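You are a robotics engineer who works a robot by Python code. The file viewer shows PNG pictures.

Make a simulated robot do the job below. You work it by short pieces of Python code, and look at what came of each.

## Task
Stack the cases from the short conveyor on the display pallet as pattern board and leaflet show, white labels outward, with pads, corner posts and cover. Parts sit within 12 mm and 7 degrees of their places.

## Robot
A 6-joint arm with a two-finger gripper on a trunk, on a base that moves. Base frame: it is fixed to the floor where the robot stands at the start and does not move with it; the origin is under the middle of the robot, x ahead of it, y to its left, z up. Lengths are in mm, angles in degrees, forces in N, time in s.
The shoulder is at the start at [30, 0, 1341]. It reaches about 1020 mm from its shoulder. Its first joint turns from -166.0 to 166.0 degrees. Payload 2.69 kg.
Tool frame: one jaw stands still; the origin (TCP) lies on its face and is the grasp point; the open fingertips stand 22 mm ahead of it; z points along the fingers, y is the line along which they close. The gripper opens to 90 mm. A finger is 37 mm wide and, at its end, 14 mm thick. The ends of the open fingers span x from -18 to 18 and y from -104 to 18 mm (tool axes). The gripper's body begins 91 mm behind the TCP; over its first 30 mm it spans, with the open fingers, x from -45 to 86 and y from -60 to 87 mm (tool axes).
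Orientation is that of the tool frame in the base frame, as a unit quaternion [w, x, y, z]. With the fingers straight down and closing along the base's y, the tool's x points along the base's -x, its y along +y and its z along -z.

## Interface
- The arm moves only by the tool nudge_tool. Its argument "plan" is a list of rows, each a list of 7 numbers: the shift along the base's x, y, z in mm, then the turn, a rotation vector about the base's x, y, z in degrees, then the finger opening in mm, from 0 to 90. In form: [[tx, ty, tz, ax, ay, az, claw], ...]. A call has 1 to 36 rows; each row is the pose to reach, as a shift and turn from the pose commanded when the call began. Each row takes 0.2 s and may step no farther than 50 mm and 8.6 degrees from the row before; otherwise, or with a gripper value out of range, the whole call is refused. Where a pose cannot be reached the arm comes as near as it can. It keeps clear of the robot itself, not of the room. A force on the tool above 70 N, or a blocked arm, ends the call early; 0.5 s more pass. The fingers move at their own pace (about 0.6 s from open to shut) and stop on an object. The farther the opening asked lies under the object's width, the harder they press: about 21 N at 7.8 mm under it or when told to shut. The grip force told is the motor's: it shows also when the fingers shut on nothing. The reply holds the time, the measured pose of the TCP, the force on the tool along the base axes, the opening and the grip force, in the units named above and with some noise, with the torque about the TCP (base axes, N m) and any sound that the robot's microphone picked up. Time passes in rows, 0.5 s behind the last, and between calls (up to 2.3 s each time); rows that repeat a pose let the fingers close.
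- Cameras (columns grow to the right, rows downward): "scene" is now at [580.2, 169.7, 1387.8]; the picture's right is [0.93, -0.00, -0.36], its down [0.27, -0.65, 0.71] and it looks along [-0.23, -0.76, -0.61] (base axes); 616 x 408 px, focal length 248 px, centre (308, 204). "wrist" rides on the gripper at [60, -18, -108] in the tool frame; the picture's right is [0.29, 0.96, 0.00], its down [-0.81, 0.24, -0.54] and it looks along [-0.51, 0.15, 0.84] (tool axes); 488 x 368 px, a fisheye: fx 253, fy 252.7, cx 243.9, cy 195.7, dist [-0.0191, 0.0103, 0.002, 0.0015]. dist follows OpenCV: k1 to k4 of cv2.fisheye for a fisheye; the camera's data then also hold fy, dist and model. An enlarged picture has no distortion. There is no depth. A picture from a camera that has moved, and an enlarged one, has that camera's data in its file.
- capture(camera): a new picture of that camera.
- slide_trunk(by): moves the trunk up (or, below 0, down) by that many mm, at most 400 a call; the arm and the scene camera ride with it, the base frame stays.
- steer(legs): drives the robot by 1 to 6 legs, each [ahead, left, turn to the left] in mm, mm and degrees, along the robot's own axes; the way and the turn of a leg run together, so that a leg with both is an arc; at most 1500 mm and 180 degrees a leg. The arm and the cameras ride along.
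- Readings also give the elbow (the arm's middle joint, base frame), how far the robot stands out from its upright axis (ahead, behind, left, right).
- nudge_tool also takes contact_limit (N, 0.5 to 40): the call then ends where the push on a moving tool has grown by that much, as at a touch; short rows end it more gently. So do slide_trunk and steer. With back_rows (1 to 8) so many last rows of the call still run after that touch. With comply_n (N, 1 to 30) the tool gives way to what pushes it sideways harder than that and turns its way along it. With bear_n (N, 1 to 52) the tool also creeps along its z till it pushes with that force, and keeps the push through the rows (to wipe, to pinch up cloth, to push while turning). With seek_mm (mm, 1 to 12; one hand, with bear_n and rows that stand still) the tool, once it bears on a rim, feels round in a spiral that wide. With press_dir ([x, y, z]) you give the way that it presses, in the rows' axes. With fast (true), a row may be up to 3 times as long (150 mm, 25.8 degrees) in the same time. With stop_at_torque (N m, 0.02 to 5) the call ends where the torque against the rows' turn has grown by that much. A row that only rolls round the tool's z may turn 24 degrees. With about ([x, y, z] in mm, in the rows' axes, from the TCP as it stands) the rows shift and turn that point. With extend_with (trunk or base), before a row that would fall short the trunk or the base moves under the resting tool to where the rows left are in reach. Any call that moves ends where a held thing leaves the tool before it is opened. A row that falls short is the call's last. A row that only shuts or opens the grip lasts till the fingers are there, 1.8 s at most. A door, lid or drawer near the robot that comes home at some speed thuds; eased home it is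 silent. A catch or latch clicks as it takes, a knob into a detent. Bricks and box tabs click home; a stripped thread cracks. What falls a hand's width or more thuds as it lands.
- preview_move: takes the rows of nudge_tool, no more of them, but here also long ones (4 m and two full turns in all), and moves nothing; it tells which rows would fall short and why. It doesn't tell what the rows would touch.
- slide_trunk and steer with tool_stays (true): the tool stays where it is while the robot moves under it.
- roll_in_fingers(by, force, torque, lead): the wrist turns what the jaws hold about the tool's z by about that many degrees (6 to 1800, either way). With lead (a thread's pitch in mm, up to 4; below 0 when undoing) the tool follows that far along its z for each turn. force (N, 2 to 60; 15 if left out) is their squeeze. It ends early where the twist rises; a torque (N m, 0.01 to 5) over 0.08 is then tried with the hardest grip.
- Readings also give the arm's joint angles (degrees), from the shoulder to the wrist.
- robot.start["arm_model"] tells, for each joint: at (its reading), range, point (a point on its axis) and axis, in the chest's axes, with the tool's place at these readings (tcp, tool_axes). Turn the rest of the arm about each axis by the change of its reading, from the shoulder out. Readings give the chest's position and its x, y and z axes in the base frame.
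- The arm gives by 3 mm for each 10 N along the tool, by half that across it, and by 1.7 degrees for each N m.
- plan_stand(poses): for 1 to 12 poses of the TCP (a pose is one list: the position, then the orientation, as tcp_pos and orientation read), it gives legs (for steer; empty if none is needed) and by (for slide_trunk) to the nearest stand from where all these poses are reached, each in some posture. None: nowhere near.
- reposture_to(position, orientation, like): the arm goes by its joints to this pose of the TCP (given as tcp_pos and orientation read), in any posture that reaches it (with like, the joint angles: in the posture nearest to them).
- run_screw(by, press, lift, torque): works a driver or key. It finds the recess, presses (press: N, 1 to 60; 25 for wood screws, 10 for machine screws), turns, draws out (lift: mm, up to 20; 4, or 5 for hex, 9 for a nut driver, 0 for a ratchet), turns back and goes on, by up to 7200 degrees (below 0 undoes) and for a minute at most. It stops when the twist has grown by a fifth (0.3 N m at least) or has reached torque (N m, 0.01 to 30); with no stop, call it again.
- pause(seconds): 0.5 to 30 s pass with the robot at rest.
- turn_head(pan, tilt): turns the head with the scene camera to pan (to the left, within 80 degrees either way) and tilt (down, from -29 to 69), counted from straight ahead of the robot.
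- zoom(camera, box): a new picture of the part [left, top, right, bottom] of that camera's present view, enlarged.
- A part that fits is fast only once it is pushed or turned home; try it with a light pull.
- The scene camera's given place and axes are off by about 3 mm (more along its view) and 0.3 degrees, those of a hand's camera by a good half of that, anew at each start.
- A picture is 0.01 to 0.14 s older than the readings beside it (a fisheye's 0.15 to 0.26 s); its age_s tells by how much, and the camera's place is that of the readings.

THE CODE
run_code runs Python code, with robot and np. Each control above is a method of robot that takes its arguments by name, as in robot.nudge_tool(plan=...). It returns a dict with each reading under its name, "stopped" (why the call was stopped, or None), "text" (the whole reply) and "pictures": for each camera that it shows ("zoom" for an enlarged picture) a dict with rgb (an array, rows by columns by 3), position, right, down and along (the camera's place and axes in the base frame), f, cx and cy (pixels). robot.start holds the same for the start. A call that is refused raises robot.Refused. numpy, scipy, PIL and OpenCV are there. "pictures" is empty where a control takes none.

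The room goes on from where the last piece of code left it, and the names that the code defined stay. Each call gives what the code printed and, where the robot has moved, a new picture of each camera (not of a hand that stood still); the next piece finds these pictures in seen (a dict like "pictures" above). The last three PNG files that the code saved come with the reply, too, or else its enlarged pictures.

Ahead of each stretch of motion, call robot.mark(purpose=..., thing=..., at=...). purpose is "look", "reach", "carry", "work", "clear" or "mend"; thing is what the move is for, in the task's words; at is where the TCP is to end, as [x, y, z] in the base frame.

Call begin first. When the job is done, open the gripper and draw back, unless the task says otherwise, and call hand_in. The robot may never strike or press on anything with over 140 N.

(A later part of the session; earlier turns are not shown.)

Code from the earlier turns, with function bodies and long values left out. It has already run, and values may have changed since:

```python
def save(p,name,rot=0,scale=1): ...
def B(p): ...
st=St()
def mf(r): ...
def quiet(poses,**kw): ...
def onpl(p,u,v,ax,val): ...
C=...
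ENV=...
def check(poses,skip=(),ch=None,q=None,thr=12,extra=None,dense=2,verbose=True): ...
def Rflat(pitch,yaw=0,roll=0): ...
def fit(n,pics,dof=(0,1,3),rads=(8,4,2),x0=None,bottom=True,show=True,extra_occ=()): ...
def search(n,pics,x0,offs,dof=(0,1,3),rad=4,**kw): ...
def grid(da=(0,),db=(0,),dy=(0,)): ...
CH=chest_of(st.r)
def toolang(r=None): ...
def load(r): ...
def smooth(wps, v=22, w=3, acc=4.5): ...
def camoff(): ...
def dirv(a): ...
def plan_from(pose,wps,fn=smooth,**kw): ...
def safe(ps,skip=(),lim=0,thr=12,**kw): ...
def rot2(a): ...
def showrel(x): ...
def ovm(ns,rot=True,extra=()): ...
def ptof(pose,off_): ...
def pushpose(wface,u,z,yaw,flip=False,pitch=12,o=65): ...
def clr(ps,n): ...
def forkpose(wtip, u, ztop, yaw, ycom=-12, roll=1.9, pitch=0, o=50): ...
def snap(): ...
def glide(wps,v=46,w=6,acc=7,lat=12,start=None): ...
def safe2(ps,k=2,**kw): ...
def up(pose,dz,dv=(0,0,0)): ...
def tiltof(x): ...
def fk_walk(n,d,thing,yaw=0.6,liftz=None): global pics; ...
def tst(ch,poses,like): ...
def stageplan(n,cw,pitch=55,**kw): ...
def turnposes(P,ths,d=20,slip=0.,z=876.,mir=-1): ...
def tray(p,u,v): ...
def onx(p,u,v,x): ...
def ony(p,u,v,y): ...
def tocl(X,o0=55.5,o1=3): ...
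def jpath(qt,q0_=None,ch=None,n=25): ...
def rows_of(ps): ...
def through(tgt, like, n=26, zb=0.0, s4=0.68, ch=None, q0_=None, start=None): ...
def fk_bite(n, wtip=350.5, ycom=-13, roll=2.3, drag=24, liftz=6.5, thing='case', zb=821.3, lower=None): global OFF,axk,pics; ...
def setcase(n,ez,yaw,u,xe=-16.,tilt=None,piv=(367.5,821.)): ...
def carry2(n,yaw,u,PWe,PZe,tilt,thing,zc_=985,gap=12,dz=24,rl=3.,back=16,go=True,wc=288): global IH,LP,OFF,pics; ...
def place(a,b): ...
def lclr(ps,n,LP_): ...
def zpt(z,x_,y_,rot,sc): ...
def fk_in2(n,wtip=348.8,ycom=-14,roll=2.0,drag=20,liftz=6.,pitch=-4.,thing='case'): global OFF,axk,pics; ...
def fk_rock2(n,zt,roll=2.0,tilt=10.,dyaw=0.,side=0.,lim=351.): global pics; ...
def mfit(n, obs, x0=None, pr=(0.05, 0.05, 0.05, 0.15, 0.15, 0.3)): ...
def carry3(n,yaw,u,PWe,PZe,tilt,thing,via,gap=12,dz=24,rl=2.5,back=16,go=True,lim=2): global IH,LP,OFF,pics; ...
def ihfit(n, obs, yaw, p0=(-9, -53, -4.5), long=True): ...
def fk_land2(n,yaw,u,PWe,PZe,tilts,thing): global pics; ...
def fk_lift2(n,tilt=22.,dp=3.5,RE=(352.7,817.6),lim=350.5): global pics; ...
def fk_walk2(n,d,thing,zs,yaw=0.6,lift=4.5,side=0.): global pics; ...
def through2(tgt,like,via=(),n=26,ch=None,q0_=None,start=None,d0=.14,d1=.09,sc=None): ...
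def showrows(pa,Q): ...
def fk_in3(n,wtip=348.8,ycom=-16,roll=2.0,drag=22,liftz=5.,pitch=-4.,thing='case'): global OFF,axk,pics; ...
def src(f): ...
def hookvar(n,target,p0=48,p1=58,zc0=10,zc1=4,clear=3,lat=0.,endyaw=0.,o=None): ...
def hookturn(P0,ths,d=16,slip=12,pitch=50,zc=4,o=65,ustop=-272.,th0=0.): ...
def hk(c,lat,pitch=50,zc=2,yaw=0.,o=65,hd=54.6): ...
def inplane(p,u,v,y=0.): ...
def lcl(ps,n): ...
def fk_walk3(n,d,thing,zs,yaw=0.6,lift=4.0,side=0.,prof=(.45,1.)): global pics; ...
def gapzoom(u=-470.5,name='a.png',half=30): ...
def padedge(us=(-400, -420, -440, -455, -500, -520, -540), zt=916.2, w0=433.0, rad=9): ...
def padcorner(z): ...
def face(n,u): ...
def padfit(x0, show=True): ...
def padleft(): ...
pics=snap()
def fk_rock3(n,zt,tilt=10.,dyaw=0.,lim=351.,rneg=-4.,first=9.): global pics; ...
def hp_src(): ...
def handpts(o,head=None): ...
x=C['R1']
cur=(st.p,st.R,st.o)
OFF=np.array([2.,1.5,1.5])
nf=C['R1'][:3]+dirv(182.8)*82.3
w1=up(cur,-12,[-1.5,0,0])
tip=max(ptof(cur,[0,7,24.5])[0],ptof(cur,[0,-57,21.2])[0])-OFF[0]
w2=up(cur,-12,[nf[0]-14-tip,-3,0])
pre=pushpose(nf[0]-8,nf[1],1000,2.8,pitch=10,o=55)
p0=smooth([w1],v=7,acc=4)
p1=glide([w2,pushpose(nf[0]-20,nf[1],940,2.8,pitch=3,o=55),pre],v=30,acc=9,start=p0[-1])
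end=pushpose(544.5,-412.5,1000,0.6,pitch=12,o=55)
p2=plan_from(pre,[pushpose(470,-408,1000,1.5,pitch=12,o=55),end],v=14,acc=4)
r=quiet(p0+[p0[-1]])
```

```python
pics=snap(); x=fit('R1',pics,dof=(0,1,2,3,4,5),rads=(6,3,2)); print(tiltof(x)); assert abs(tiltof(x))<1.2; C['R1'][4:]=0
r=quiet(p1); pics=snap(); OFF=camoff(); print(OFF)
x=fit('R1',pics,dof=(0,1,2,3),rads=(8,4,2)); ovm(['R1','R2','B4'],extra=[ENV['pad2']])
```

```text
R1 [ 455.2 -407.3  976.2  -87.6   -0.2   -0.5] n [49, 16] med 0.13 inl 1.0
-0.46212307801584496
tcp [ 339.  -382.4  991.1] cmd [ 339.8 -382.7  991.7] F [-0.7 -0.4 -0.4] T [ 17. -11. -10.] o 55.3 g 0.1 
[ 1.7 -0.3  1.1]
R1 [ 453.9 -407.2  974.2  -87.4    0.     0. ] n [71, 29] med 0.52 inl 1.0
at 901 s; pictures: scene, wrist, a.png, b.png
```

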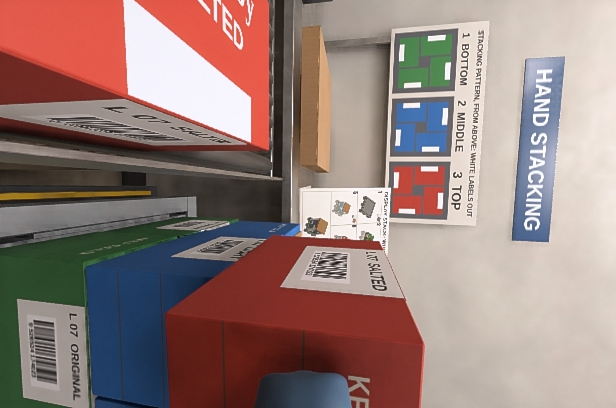

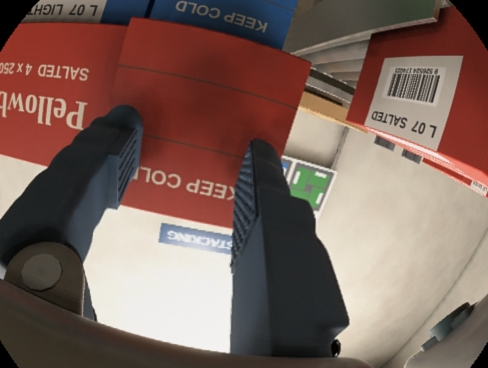

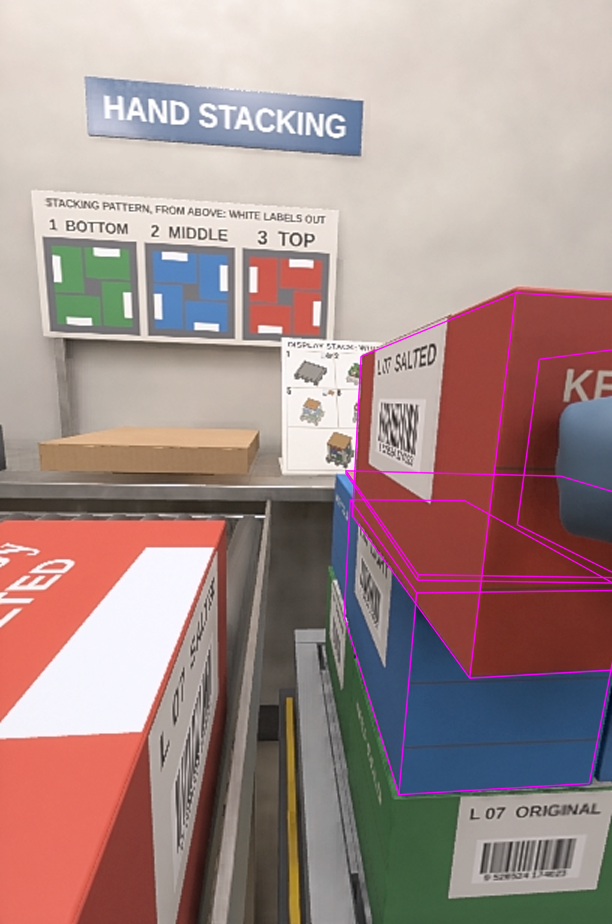

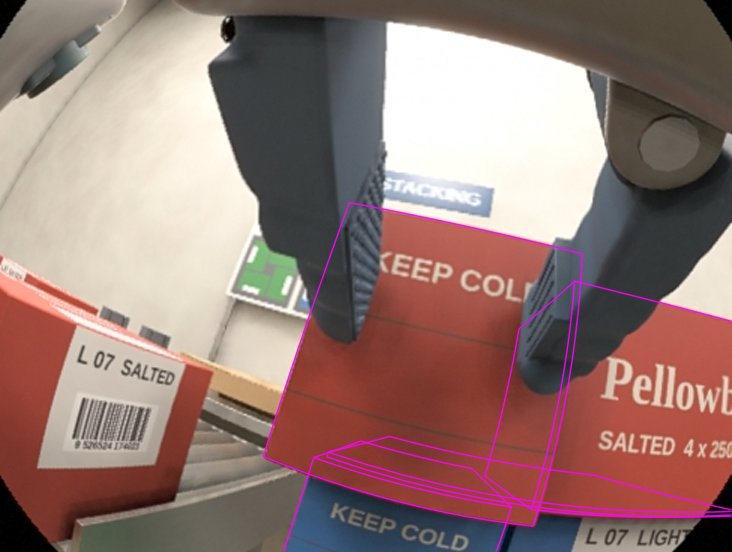

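```python
wp=[pushpose(373,-411,1000,2.4,pitch=10,o=55),pushpose(440,-409.5,1000,1.2,pitch=12,o=55),pushpose(500,-410.5,1000,0.6,pitch=12,o=55),pushpose(530,-413,1000,0.6,pitch=12,o=55)]
pa=smooth(wp,v=12,w=2,acc=4); safe(pa,skip=('R1',),thr=12)
robot.mark(purpose='work',thing='push the red case to its place',at=list(map(float,pa[-1][0]))); r=quiet(pa)
pics=snap(); OFF=camoff(); print(OFF)
x=search('R1',pics,np.array([611,-411,974.5,-89.4,0,0]),grid((-6,-3,0,3),(-4,0,4),(-2,0,2)),dof=(0,1,2,3)); ovm(['R1','R2','B4','B3'],extra=[ENV['pad2']])
```

```text
rows 17 ikerr 0.0 jmargin 36 minJ5 29 maxdq 3 qend [ 17.  44.   0.  78. -51. -29.  42.] near {}
tcp [ 502.1 -384.   991.3] cmd [ 504.3 -384.9  992.2] F [-5.6  1.5  0.6] T [-19. -47. -60.] o 55.3 g 0.0 
[2.9 0.1 0.4]
R1 [ 610.8 -414.1  974.8  -91.     0.     0. ] n [57, 29] med 0.41 inl 0.96
at 904 s; pictures: scene, wrist, a.png, b.png
```

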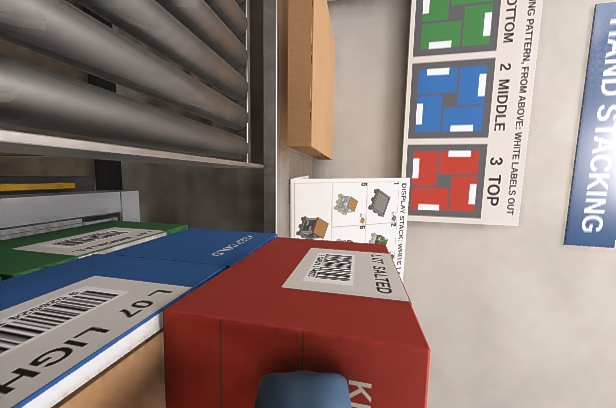

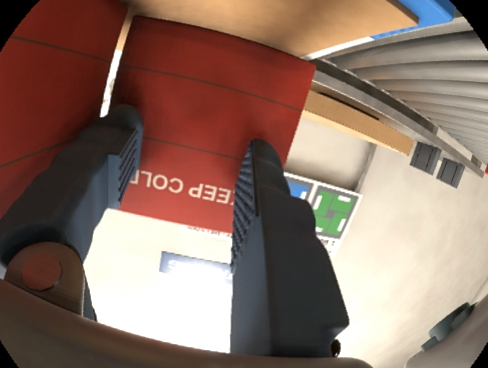

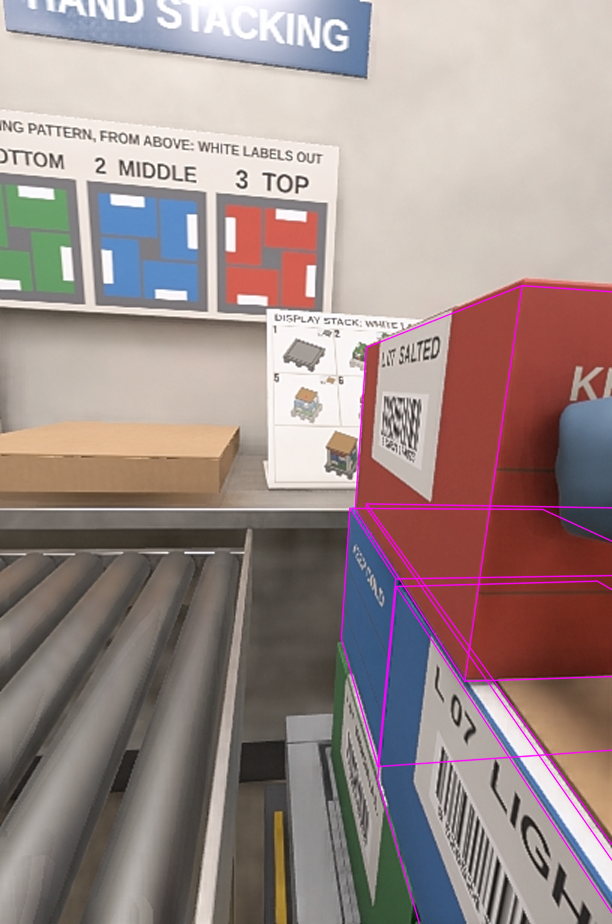

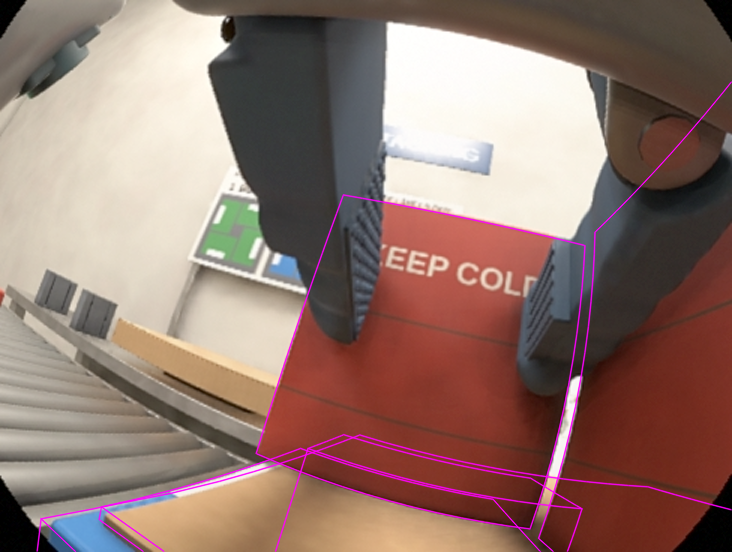

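```python
za=robot.zoom(camera='scene',box=[30,280,220,408])['pictures']['zoom']; save(za,'a.png',scale=1.5)
zc=robot.zoom(camera='wrist',box=[370,0,470,70])['pictures']['zoom']; save(zc,'b.png',scale=1.5)
print([onpl(pics[0],*q,2,916).round(1) for q in [(165,332),(55,407)]],[onpl(pics[0],*q,2,913).round(1) for q in [(160,312),(0,405)]])
print(onpl(pics[1],418,21,2,916),onpl(pics[1],455,20,2,913))
```

```text
[array([ 531.6, -371.1,  916. ]), array([ 487. , -367.3,  916. ])] [array([ 532.3, -361.6,  913. ]), array([ 477.2, -357.7,  913. ])]
[ 436.8 -368.9  916. ] [ 429.  -363.1  913. ]
at 904 s; pictures: a.png, b.png
```

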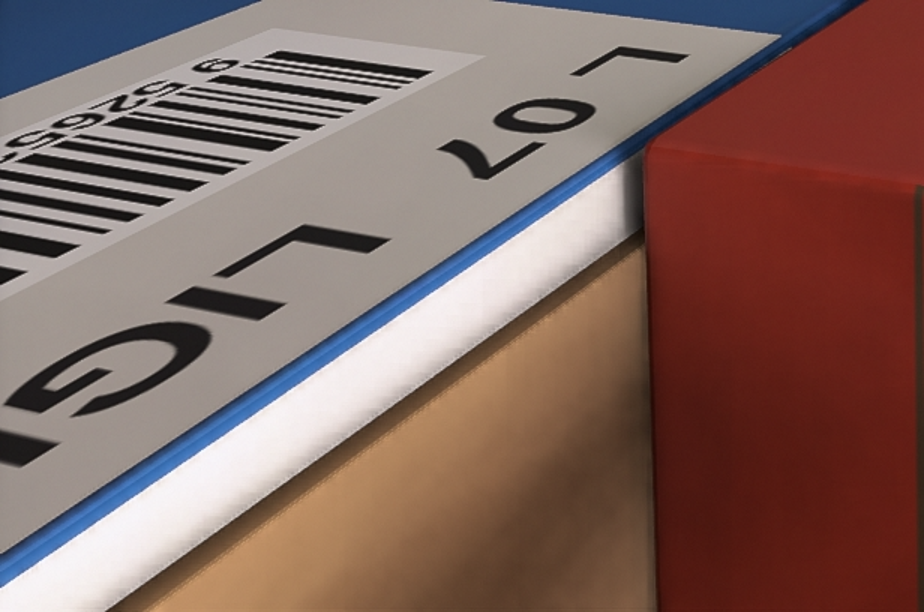

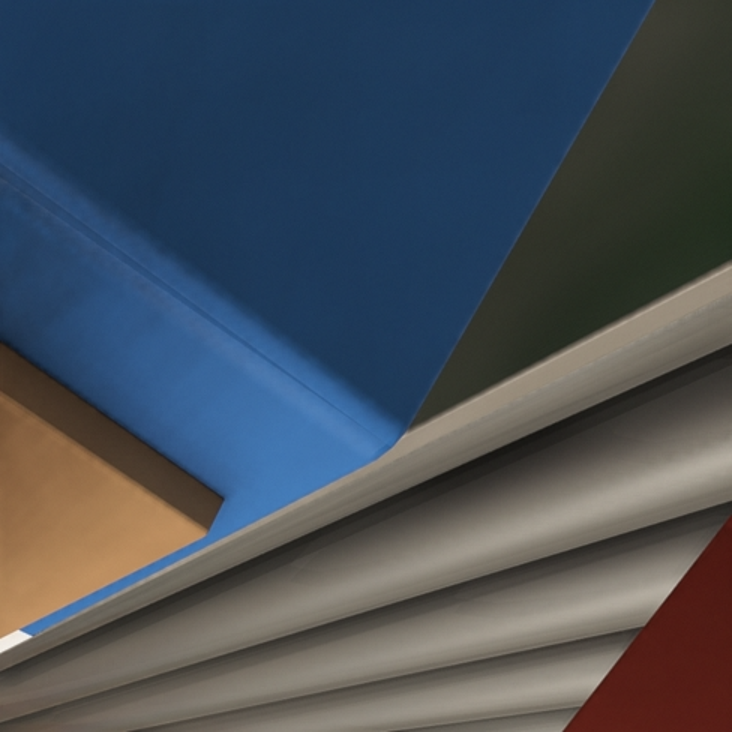

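```python
print('pad edge (bottom)',[onpl(za,*zpt(za,*q,0,1.5),2,913).round(1) for q in [(640,228),(110,610)]],'blue edge',[onpl(za,*zpt(za,*q,0,1.5),2,912).round(1) for q in [(640,140),(2,560)]])
print('pad corner',onpl(zc,*zpt(zc,225,497,0,1.5),2,913),onpl(zc,*zpt(zc,208,533,0,1.5),2,916),'blue corner',onpl(zc,*zpt(zc,398,440,0,1.5),2,912))
```

```text
pad edge (bottom) [array([ 534.2, -370.4,  913. ]), array([ 488.5, -369.1,  913. ])] blue edge [array([ 535.9, -361.7,  912. ]), array([ 484.1, -361.5,  912. ])]
pad corner [ 437.7 -368.3  913. ] [ 437.1 -368.7  916. ] blue corner [ 429.5 -363.7  912. ]
at 904 s; pictures: none, as the robot has not moved
```

```python
cur=(st.p,st.R,st.o); e=pushpose(545.7,-412.5,1000,2.2,pitch=12,o=55)
pa=smooth([e],v=7,w=2,acc=4); r=quiet(pa)
pics=snap(); OFF=camoff(); print(OFF)
x=search('R1',pics,np.array([626.7,-413,974.5,-89.4,0,0]),grid((-3,0,3),(-2,0,2),(-2,0,2)),dof=(0,1,2,3)); old=C['B3'].copy(); fit('B3',pics,dof=(0,1,3),rads=(4,2)); C['B3']=old; ovm(['R1','R2','B4','B3'],extra=[ENV['pad2']])
```

```text
tcp [ 518.  -385.3  990.9] cmd [ 520.4 -384.8  991.5] F [-6.3  0.8  0.3] T [ -38.  -95. -100.] o 55.5 g 0.5 
[3.5 1.5 0.1]
R1 [ 626.8 -413.9  974.9  -89.8    0.     0. ] n [69, 33] med 0.35 inl 1.0
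B3 [ 656.1 -443.6  853.8  180.6    0.     0. ] n [27] med 0.07 inl 1.0
at 905 s; pictures: scene, wrist, a.png, b.png
```

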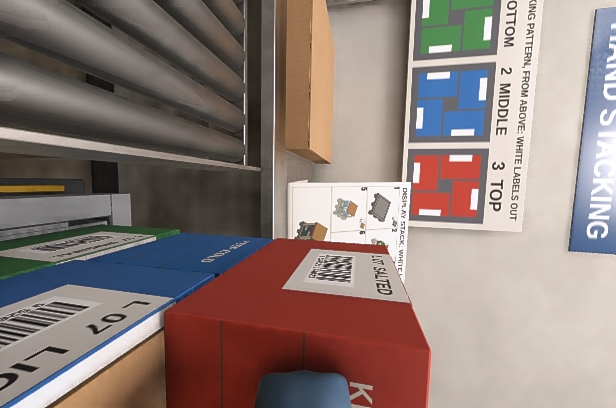

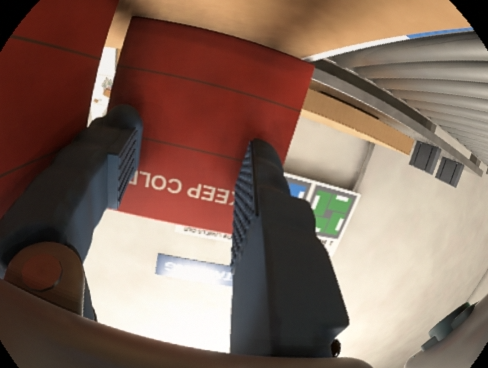

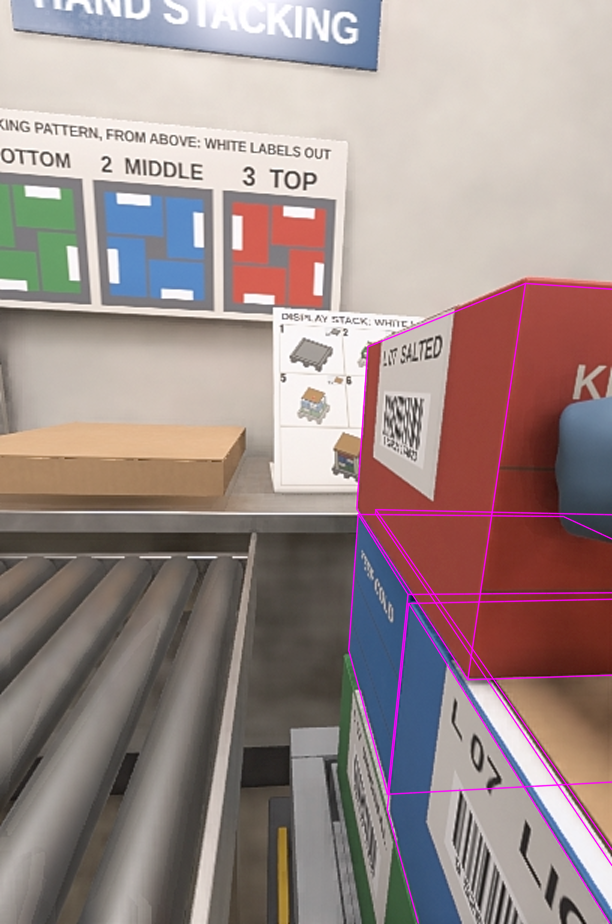

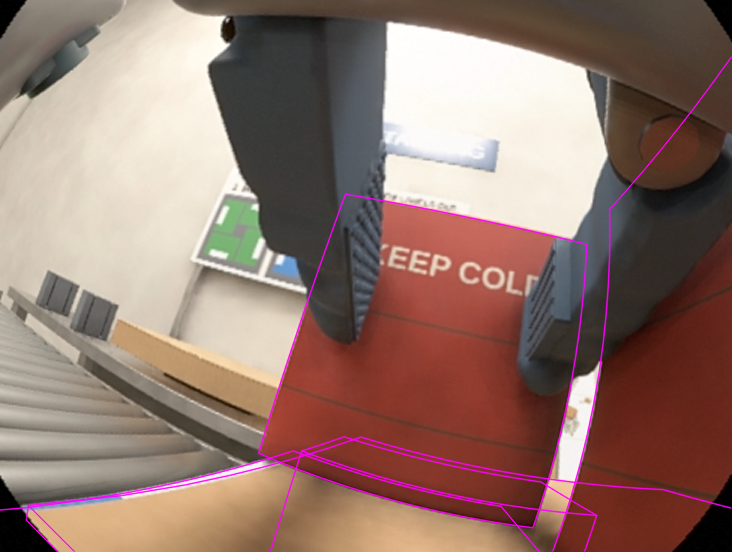

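```python
RD={'R1':C['R1'].copy()}; OFF=np.array([2.,1.,1.]); cur=(st.p,st.R,st.o)
pre=pushpose(face('R2',-515)-7,-550,998,-1.2,pitch=11,o=65)
pa=glide([up(cur,0,[-70,2,0]),(B([362,-405,992]),Rflat(11,5),58),(B([352,-480,992]),Rflat(11,4.7),65),pre],v=42,acc=8,lat=14)
c_=clr(pa,'R2'); print(c_); safe2(pa,1,thr=15); assert min(c_)>=4
robot.mark(purpose='reach',thing='red case on the stack',at=list(map(float,pre[0]))); r=quiet(pa)
pics=snap(); OFF=camoff(); print(OFF); x=fit('R2',pics,dof=(0,1,2,3),rads=(6,3,2)); old=C['R1'].copy(); fit('R1',pics,dof=(0,1,3),rads=(4,2)); C['R1']=old; ovm(['R1','R2'],extra=[ENV['pad2']])
```

```text
[13, 14, 17, 18, 17, 14, 13, 21, 30, 33, 26, 16, 9, 7]
rows 13 ikerr 0.0 jmargin 41 minJ5 30 maxdq 7 qend [ 33.  38.   0.  92. -62. -45.  44.] near {'R1': (8.6, 'mov', 0), 'R2': (4.6, 'fix', 12)}
tcp [ 375.4 -516.6  987.8] cmd [ 377.3 -515.4  989.3] F [-0.2 -0.9 -0.8] T [-8.  5. 80.] o 65.4 g 0.2 
[1.7 0.7 0.8]
R2 [ 464.6 -551.7  975.6  183.6    0.     0. ] n [65, 16] med 0.14 inl 0.99
R1 [ 628.4 -413.9  974.9  -89.6    0.     0. ] n [55, 5] med 0.3 inl 0.98
at 908 s; pictures: scene, wrist, a.png, b.png
```

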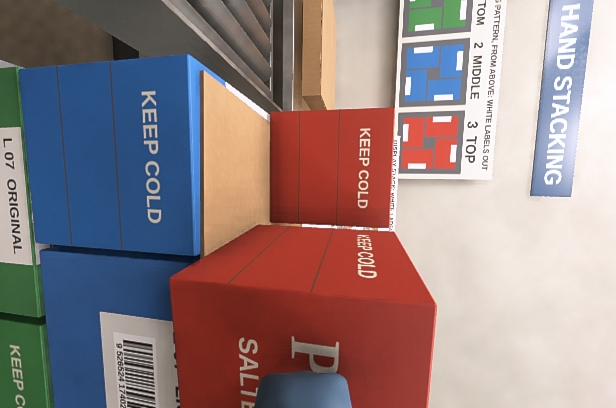

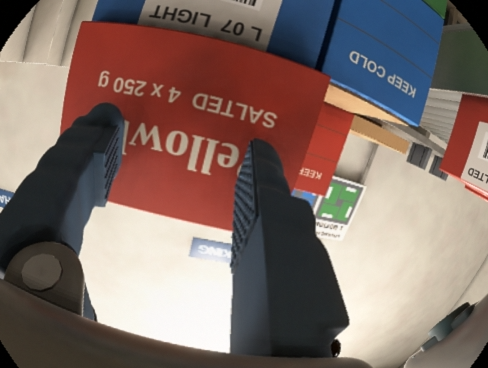

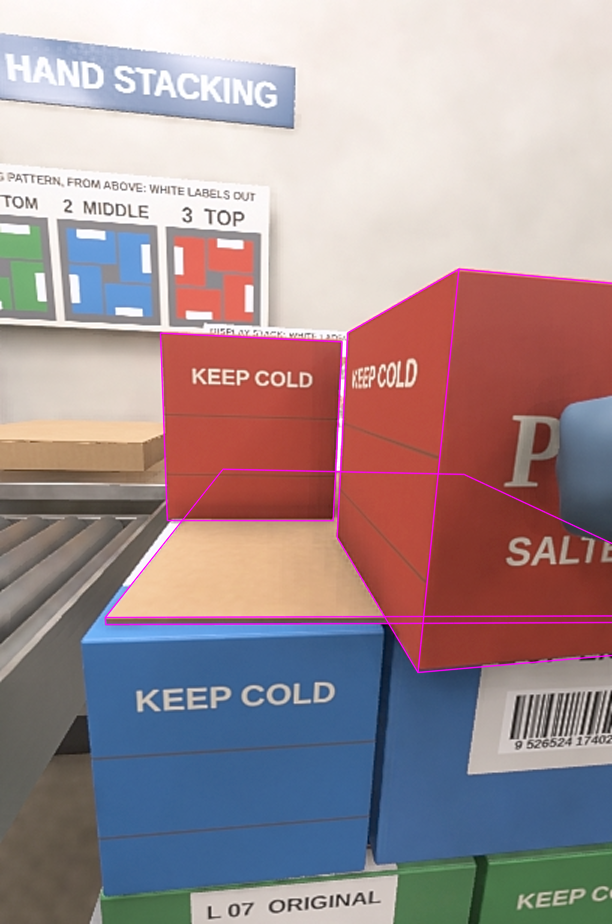

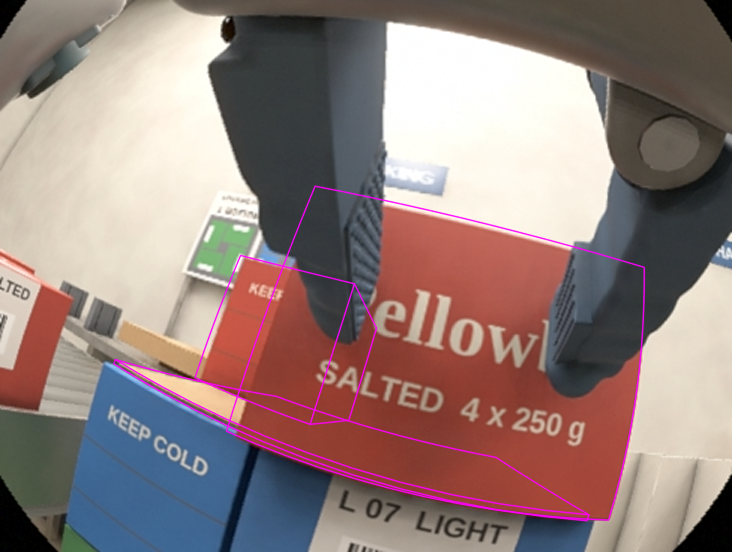

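```python
pa=smooth([pushpose(428,-550,998,-1.2,pitch=11.3,o=65)],v=9,w=2,acc=4)
robot.mark(purpose='work',thing='push the red case to its place',at=list(map(float,pushpose(601,-554,1000,.6)[0]))); r=quiet(pa)
pics=snap(); OFF=camoff(); print(OFF); x=search('R2',pics,np.array([481,-555,975.3,180,0,0]),grid((-3,0,3),(-2,0,2),(-2,0,2)),dof=(0,1,2,3))
print('far left corner',x[:2]+rot2(x[3]-180)@np.array([54.5,82.25]))
```

```text
tcp [ 400.  -516.   987.8] cmd [ 403.1 -515.6  989.3] F [-5.5  0.7 -0.7] T [-5. -8.  0.] o 65.4 g 0.0 
[3.5 1.  0.7]
R2 [ 480.5 -555.4  975.4  178.7    0.     0. ] n [60, 32] med 0.11 inl 1.0
far left corner [ 536.8 -474.4]
at 910 s; pictures: scene, wrist
```

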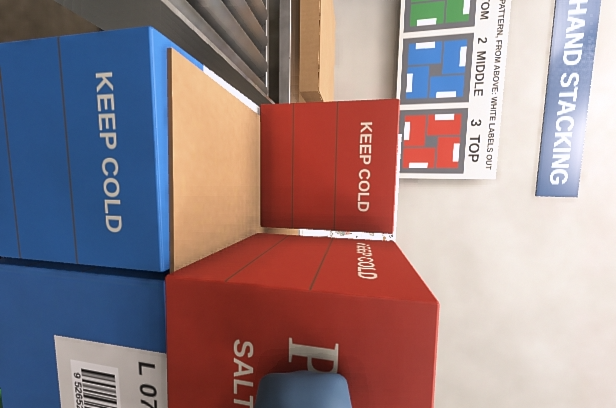

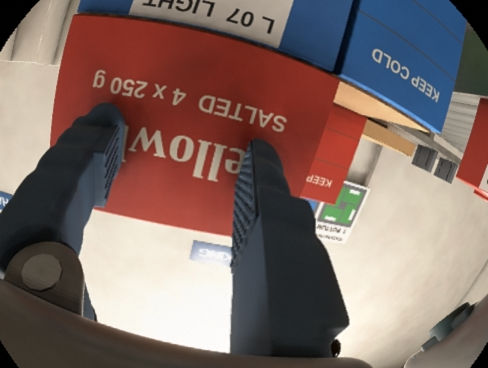

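```python
pa=smooth([pushpose(500,-551,998,-0.2,pitch=12,o=65),pushpose(586,-551.5,998,0.6,pitch=12,o=65)],v=12,w=2,acc=4); safe(pa,skip=('R2',),thr=12)
r=quiet(pa)
pics=snap(); OFF=camoff(); print(OFF); x=search('R2',pics,np.array([640,-555,975.3,180.6,0,0]),grid((-6,-3,0,3),(-2,0,2),(-2,0,2)),dof=(0,1,2,3))
old=C['R1'].copy(); fit('R1',pics,dof=(0,1,3),rads=(4,2)); C['R1']=old; ovm(['R1','R2'],extra=[ENV['pad2']])
```

```text
rows 17 ikerr 0.0 jmargin 35 minJ5 33 maxdq 5 qend [ 26.  65.   0.  37. -93. -33.  85.] near {'pad2': (8.3, 'cam', 13)}
tcp [ 561.7 -518.1  987.6] cmd [ 561.8 -517.7  989.5] F [-3.9  0.9 -1.4] T [-13. -39. -70.] o 65.4 g 0.1 
[1.1 0.7 0.4]
R2 [ 642.7 -555.7  975.1  180.3    0.     0. ] n [4, 37] med 0.11 inl 1.0
R1 [ 627.2 -413.2  974.9  -89.4    0.     0. ] n [34, 50] med 0.17 inl 0.95
at 914 s; pictures: scene, wrist, a.png, b.png
```

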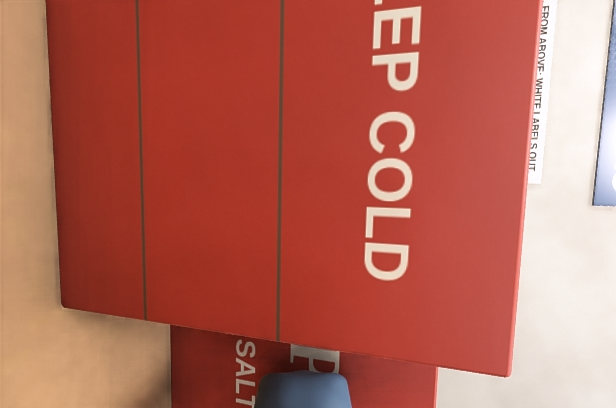

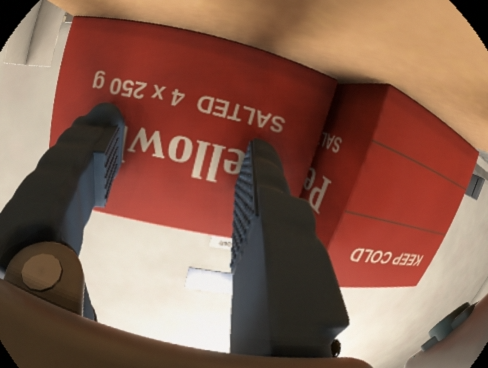

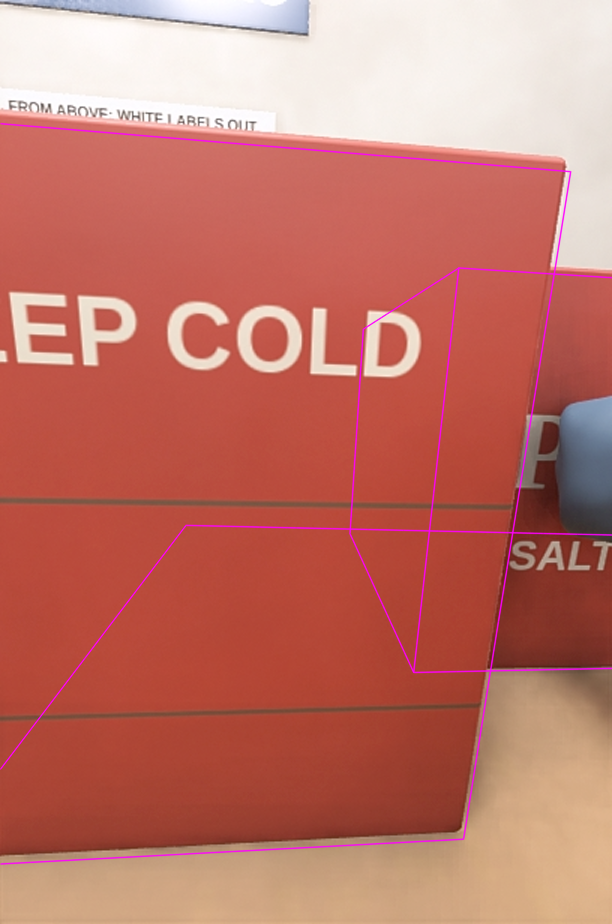

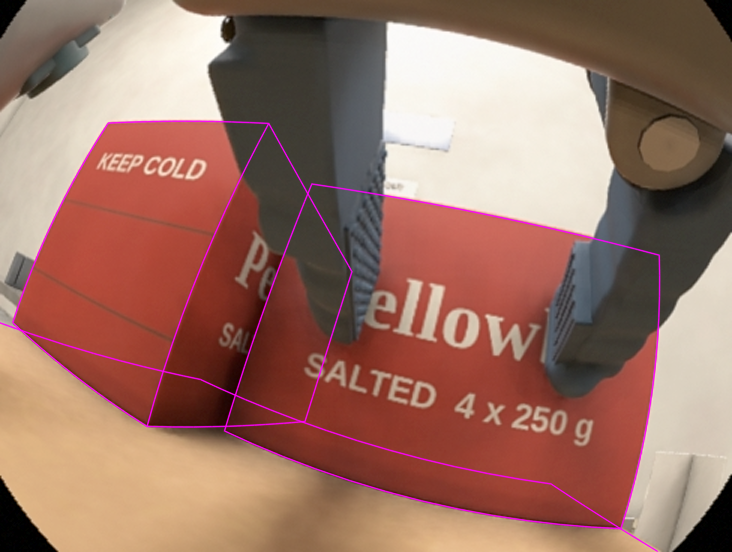

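```python
cur=(st.p,st.R,st.o); pa=smooth([up(cur,1,[13,1,0])],v=6,acc=4); safe(pa,skip=('R2',),thr=12); r=quiet(pa)
pics=snap(); OFF=camoff(); print(OFF); x=search('R2',pics,np.array([655.6,-555,975.3,180.6,0,0]),grid((-3,0,3),(-2,0,2),(-2,0,2)),dof=(0,1,2,3))
old=C['R1'].copy(); fit('R1',pics,dof=(0,1,3),rads=(4,2)); C['R1']=old; RD['R2']=C['R2'].copy()
```

```text
rows 4 ikerr 0.0 jmargin 27 minJ5 33 maxdq 3 qend [ 26.  69.   0.  29. -99. -33.  93.] near {'pad2': (8.3, 'cam', 0)}
tcp [ 575.2 -518.5  988.9] cmd [ 574.8 -516.7  990.5] F [-3.9  1.2 -1.8] T [  55.   12. -200.] o 65.5 g 0.3 
[1.  1.2 1.2]
R2 [ 655.3 -556.5  975.1  180.3    0.     0. ] n [38] med 0.12 inl 0.98
R1 [ 627.6 -413.6  974.9  -89.7    0.     0. ] n [15, 50] med 0.13 inl 0.97
at 915 s; pictures: scene, wrist
```

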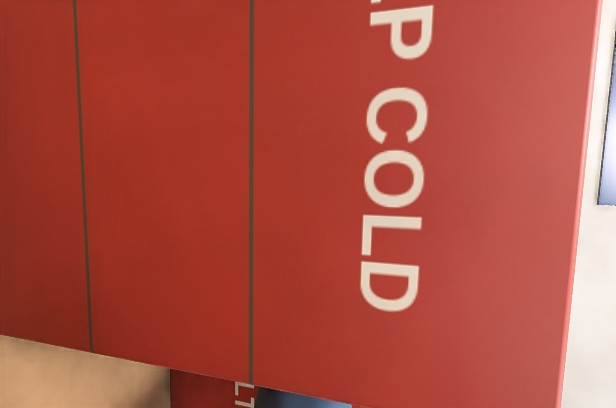

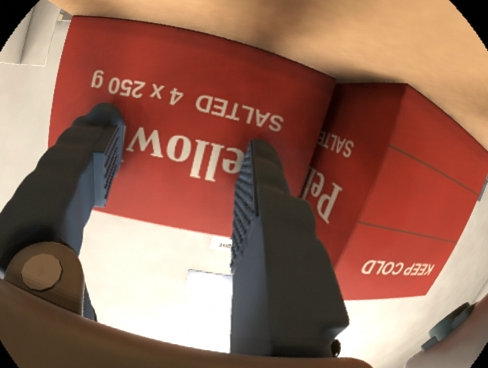

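```python
OFF=np.array([1.6,0.8,0.5]); cur=(st.p,st.R,st.o); x=C['R3']
pre=forkpose(280,x[1],812,4.6,ycom=-16,roll=2.,pitch=-2)
pa=glide([up(cur,4,[-90,-3,0]),(B([365,-505,992]),Rflat(11,6),60),(B([270,-420,925]),Rflat(5,5),54),(B([232,-290,830]),Rflat(0,4.6,1),50),up(pre,0,[-22,-15,0]),pre],v=46,acc=8,lat=14)
safe2(pa,1,thr=25,lim=4); print(clr(pa,'R3'),clr(pa,'pad2'))
robot.mark(purpose='reach',thing='red case at the rail',at=list(map(float,pre[0]))); r=quiet(pa)
pics=snap(); OFF=camoff(); print(OFF,toolang())
x=search('R3',pics,C['R3'],grid((-6,-3,0,3),(-4,0,4),(-2,0,2)),dof=(0,1,2,3)); ovm(['R3','R4'])
```

```text
rows 20 ikerr 0.0 jmargin 12 minJ5 33 maxdq 10 qend [  2.  52.   0. 131.  -8. -95.   1.] near {'pad2': (10.3, 'cam', 0), 'B2': (14.3, 'cam', 0), 'R2': (11.7, 'mov', 0), 'R3': (12.9, 'fix', 19)}
[152, 152, 152, 152, 150, 148, 143, 132, 117, 106, 100, 108, 98, 69, 46, 43, 43, 39, 27, 18, 15] [9, 10, 11, 25, 55, 55, 57, 70, 86, 104, 127, 149, 165, 178, 191, 204, 218, 225, 222, 217, 215]
tcp [ 257.9 -201.   793.6] cmd [ 258.3 -201.5  794.9] F [ 0.  0. -1.] T [ 34. -22.  10.] o 51.4 g 0.0 
[1.6 0.7 0.4] [ 4.6 -1.9  1.9]
R3 [ 375.3 -214.5  880.    91.6    0.     0. ] n [57, 23] med 0.16 inl 1.0
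at 920 s; pictures: scene, wrist, a.png, b.png
```

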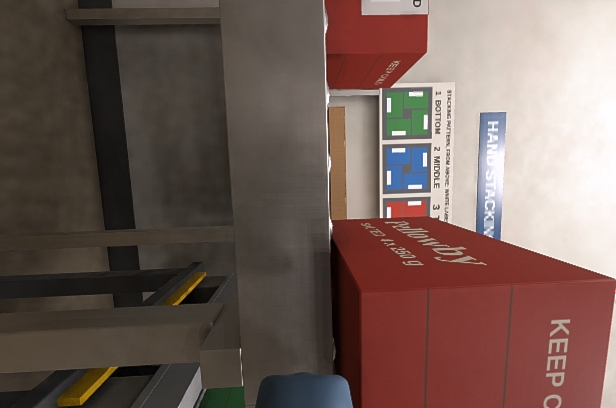

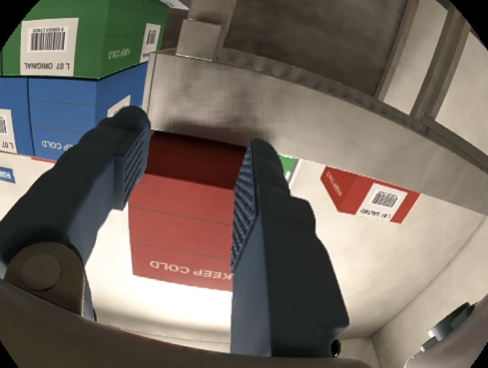

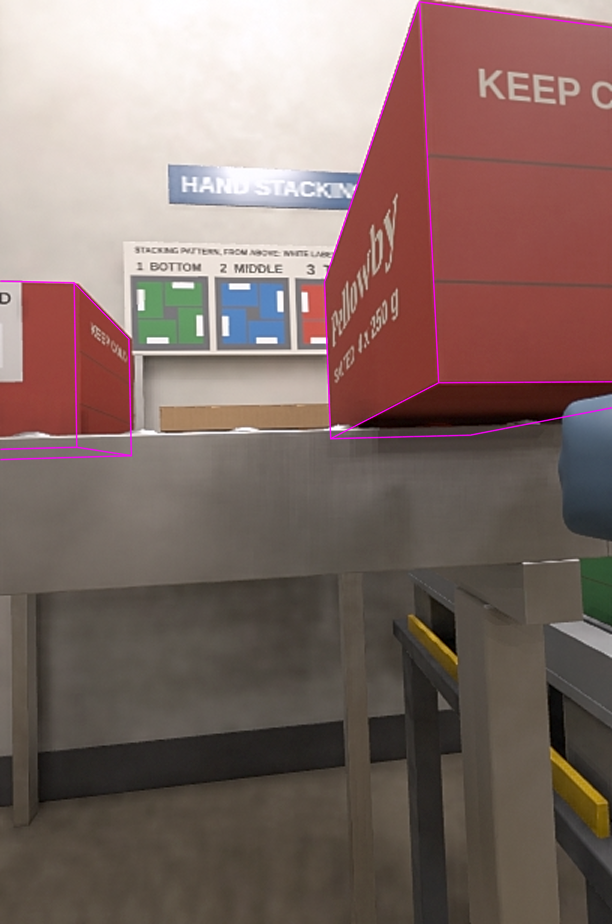

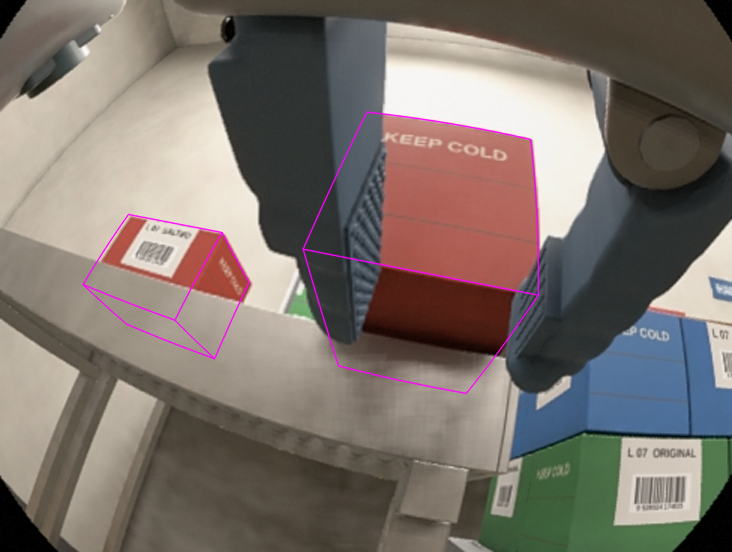

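```python
x=fk_in3('R3',drag=24,wtip=348.6,thing='red case'); keepx=x.copy(); x=fit('R3',pics,dof=(0,1,2,3,4,5),rads=(8,4,2)); showrel(x); print(tiltof(x),'cw',x[0]+58*np.sin(np.radians(tiltof(x)))); ovm(['R3'])
```

```text
tcp [ 326.9 -202.   796.8] cmd [ 327.5 -202.   797.3] F [ 0.2 -0.  -0.4] T [ 20. -25. -10.] o 51.4 g 0.1 
tcp [ 302.  -202.7  804.6] cmd [ 303.  -202.7  808.8] F [ 1.2 -0.7 -8.2] T [-19. 191. -30.] o 51.4 g 0.0 
Fz -8.2 y 2 z 23 [ 4.9 -3.5  2.2]
edge [-32.5, -31.0]
N [ 269.8 -199.6  824.7] tilt -1.7 [ 354.3 -214.4  880.5   91.6    0.     1.7]
  near edge at mov [-23.1 -33.6] at fix [-20.5 -30.2] centre [-71.9 -12.8  56. ] camoff [1.3 0.5 3. ]
cw 352.5512302903336
R3 [ 353.6 -214.   881.9   93.9   -0.3    0.6] n [35, 15] med 0.13 inl 1.0
  near edge at mov [-22.5 -31.4] at fix [-20.4 -30.5] centre [-73.3 -12.3  55.4] camoff [1.3 0.5 3. ]
-0.5701880287496929 cw 352.99474918724565
at 924 s; pictures: scene, wrist, a.png, b.png
```

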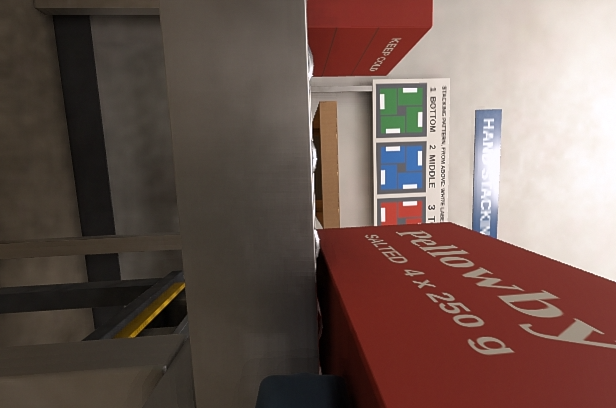

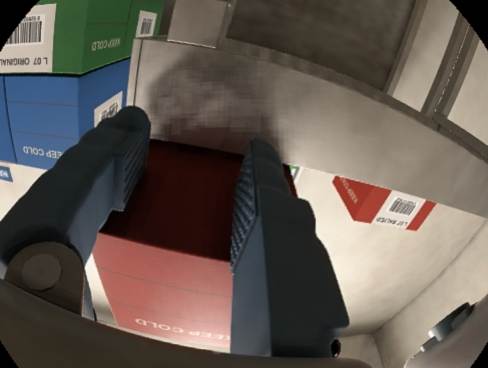

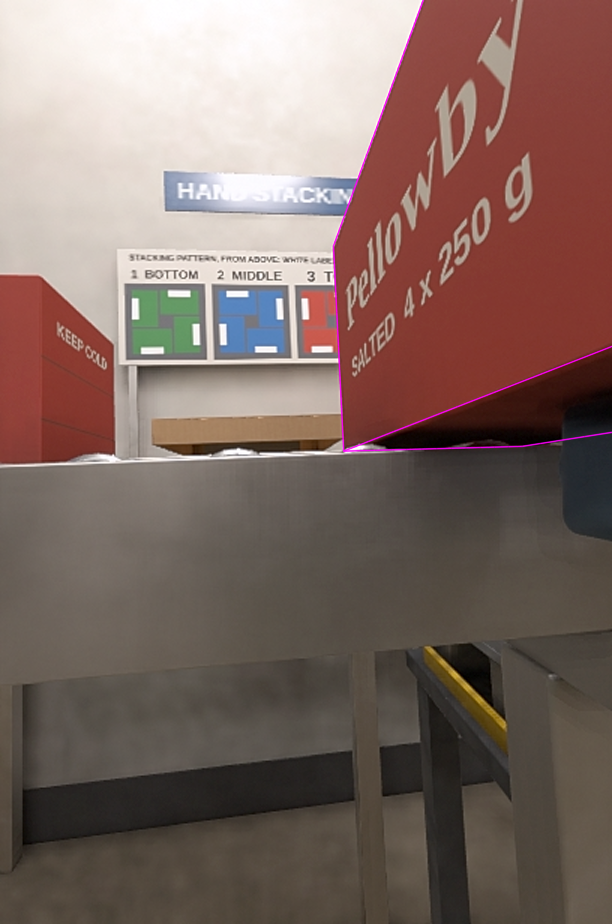

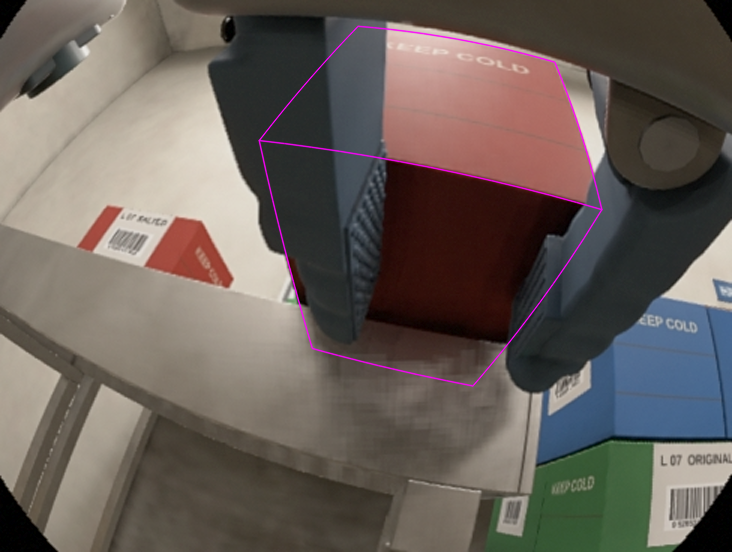

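```python
x=fk_rock3('R3',-52,dyaw=-1.0,rneg=-3.,first=7.); keepx=x.copy(); x=fit('R3',pics,dof=(0,1,2,3,4,5),rads=(8,4,2)); showrel(x); print(tiltof(x),'cw',x[0]+58*np.sin(np.radians(tiltof(x)))); ovm(['R3'])
```

```text
adv 21.2 lead 351.0
tcp [ 323.7 -201.8  793.2] cmd [ 325.  -203.   795.8] F [-1.6 -0.4 -2.4] T [ -67. -231.   10.] o 51.4 g 0.1 
Fz -2.4 y 28 z -96 [ 3.6 -5.4  1.5]
edge [-51.68041575417669, -51.18041575417669] expected -51.68041575417669
N [ 269.5 -200.1  808.4] tilt 7.3 [ 344.8 -214.   876.7   93.9    0.    -7.3]
  near edge at mov [-21.5 -50.5] at fix [-19.7 -50.9] centre [-80.9  -9.7  29.7] camoff [2.5 0.2 2.2]
R3 [ 342.2 -217.3  880.    96.8    1.5   -9.6] n [28, 6] med 0.15 inl 1.0
  near edge at mov [-22.8 -48.5] at fix [-19.6 -52.2] centre [-84.6 -12.7  27.2] camoff [2.5 0.2 2.2]
9.703528038196474 cw 351.9414140568198
at 927 s; pictures: scene, wrist, a.png, b.png
```

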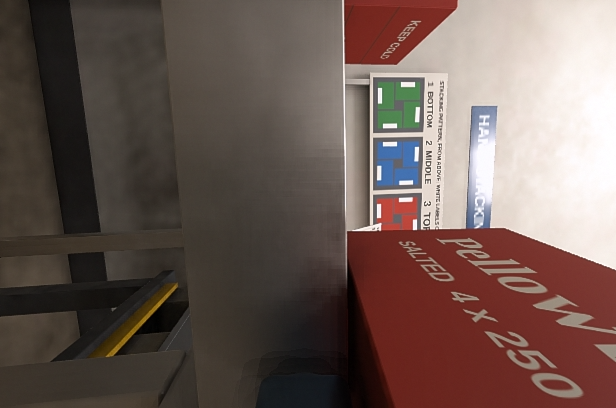

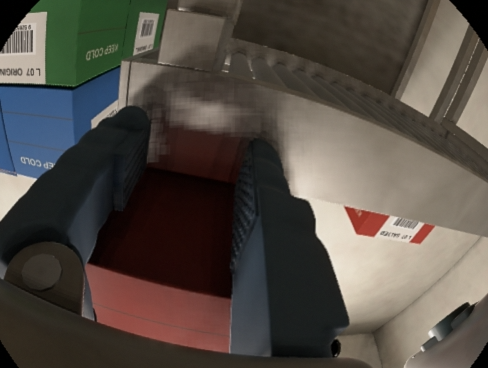

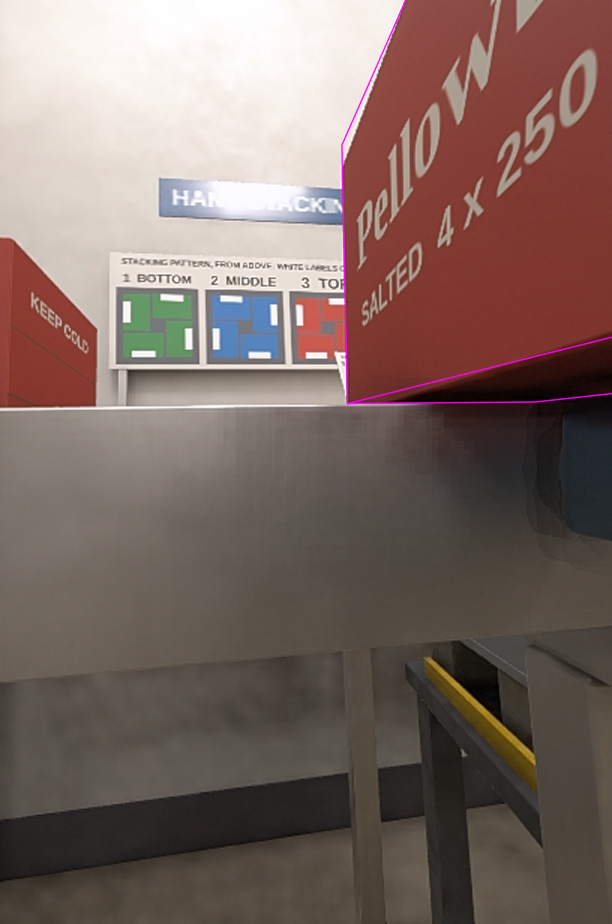

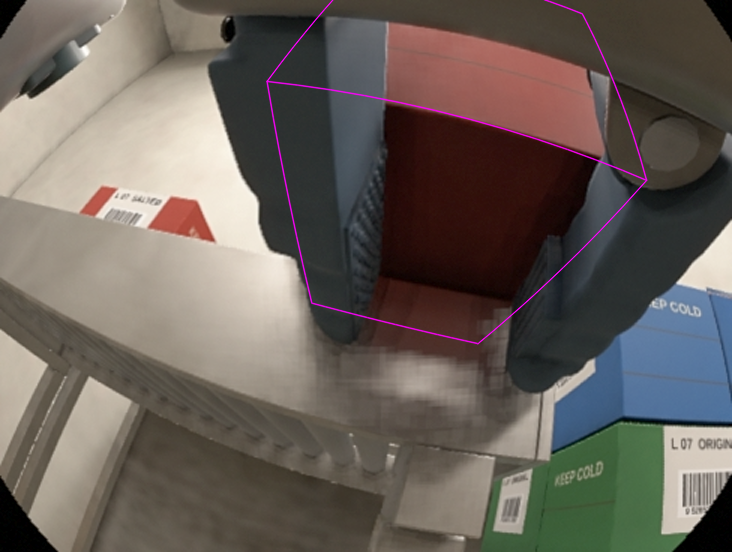

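```python
C['R3']=keepx.copy(); robot.mark(purpose='carry',thing='red case',at=list(map(float,B([400,-570,905]))))
x=fk_lift2('R3',tilt=20.); keepx=x.copy(); x=fit('R3',pics,dof=(0,1,2,3,4,5),rads=(8,4,2)); showrel(x); print(tiltof(x)); ovm(['R3'])
```

```text
shift [ -5.3   0.  -23.2]
rows 12 ikerr 0.0 jmargin 3 minJ5 91 maxdq 3 qend [   2.   65.    0.  113.   -6. -112.    1.] near {'stopA': (11.3, 'mov', 3)}
tcp [ 309.8 -203.6  803.5] cmd [ 310.7 -203.   807.7] F [ -0.5  -0.5 -10.9] T [ 92. -24. -20.] o 51.4 g 0.0 
Fz -10.9 y -8 z -2 [  3.9 -24.    0.6]
edge [-54.89819462887348, -53.89819462887348]
N [ 250.4 -199.7  799.5] tilt 20.7 [ 307.8 -213.9  883.1   93.9    0.   -20.7]
  near edge at mov [-20.6 -53.3] at fix [-19.7 -53.4] centre [-73.2 -10.3  32.3] camoff [ 3.2 -0.4  4.4]
R3 [ 308.4 -212.7  884.9   92.9    0.9  -20.2] n [41, 12] med 0.11 inl 1.0
  near edge at mov [-23.6 -52.8] at fix [-21.4 -52.4] centre [-74.5  -9.1  33.6] camoff [ 3.2 -0.4  4.4]
20.240110834330366
at 930 s; pictures: scene, wrist, a.png, b.png
```

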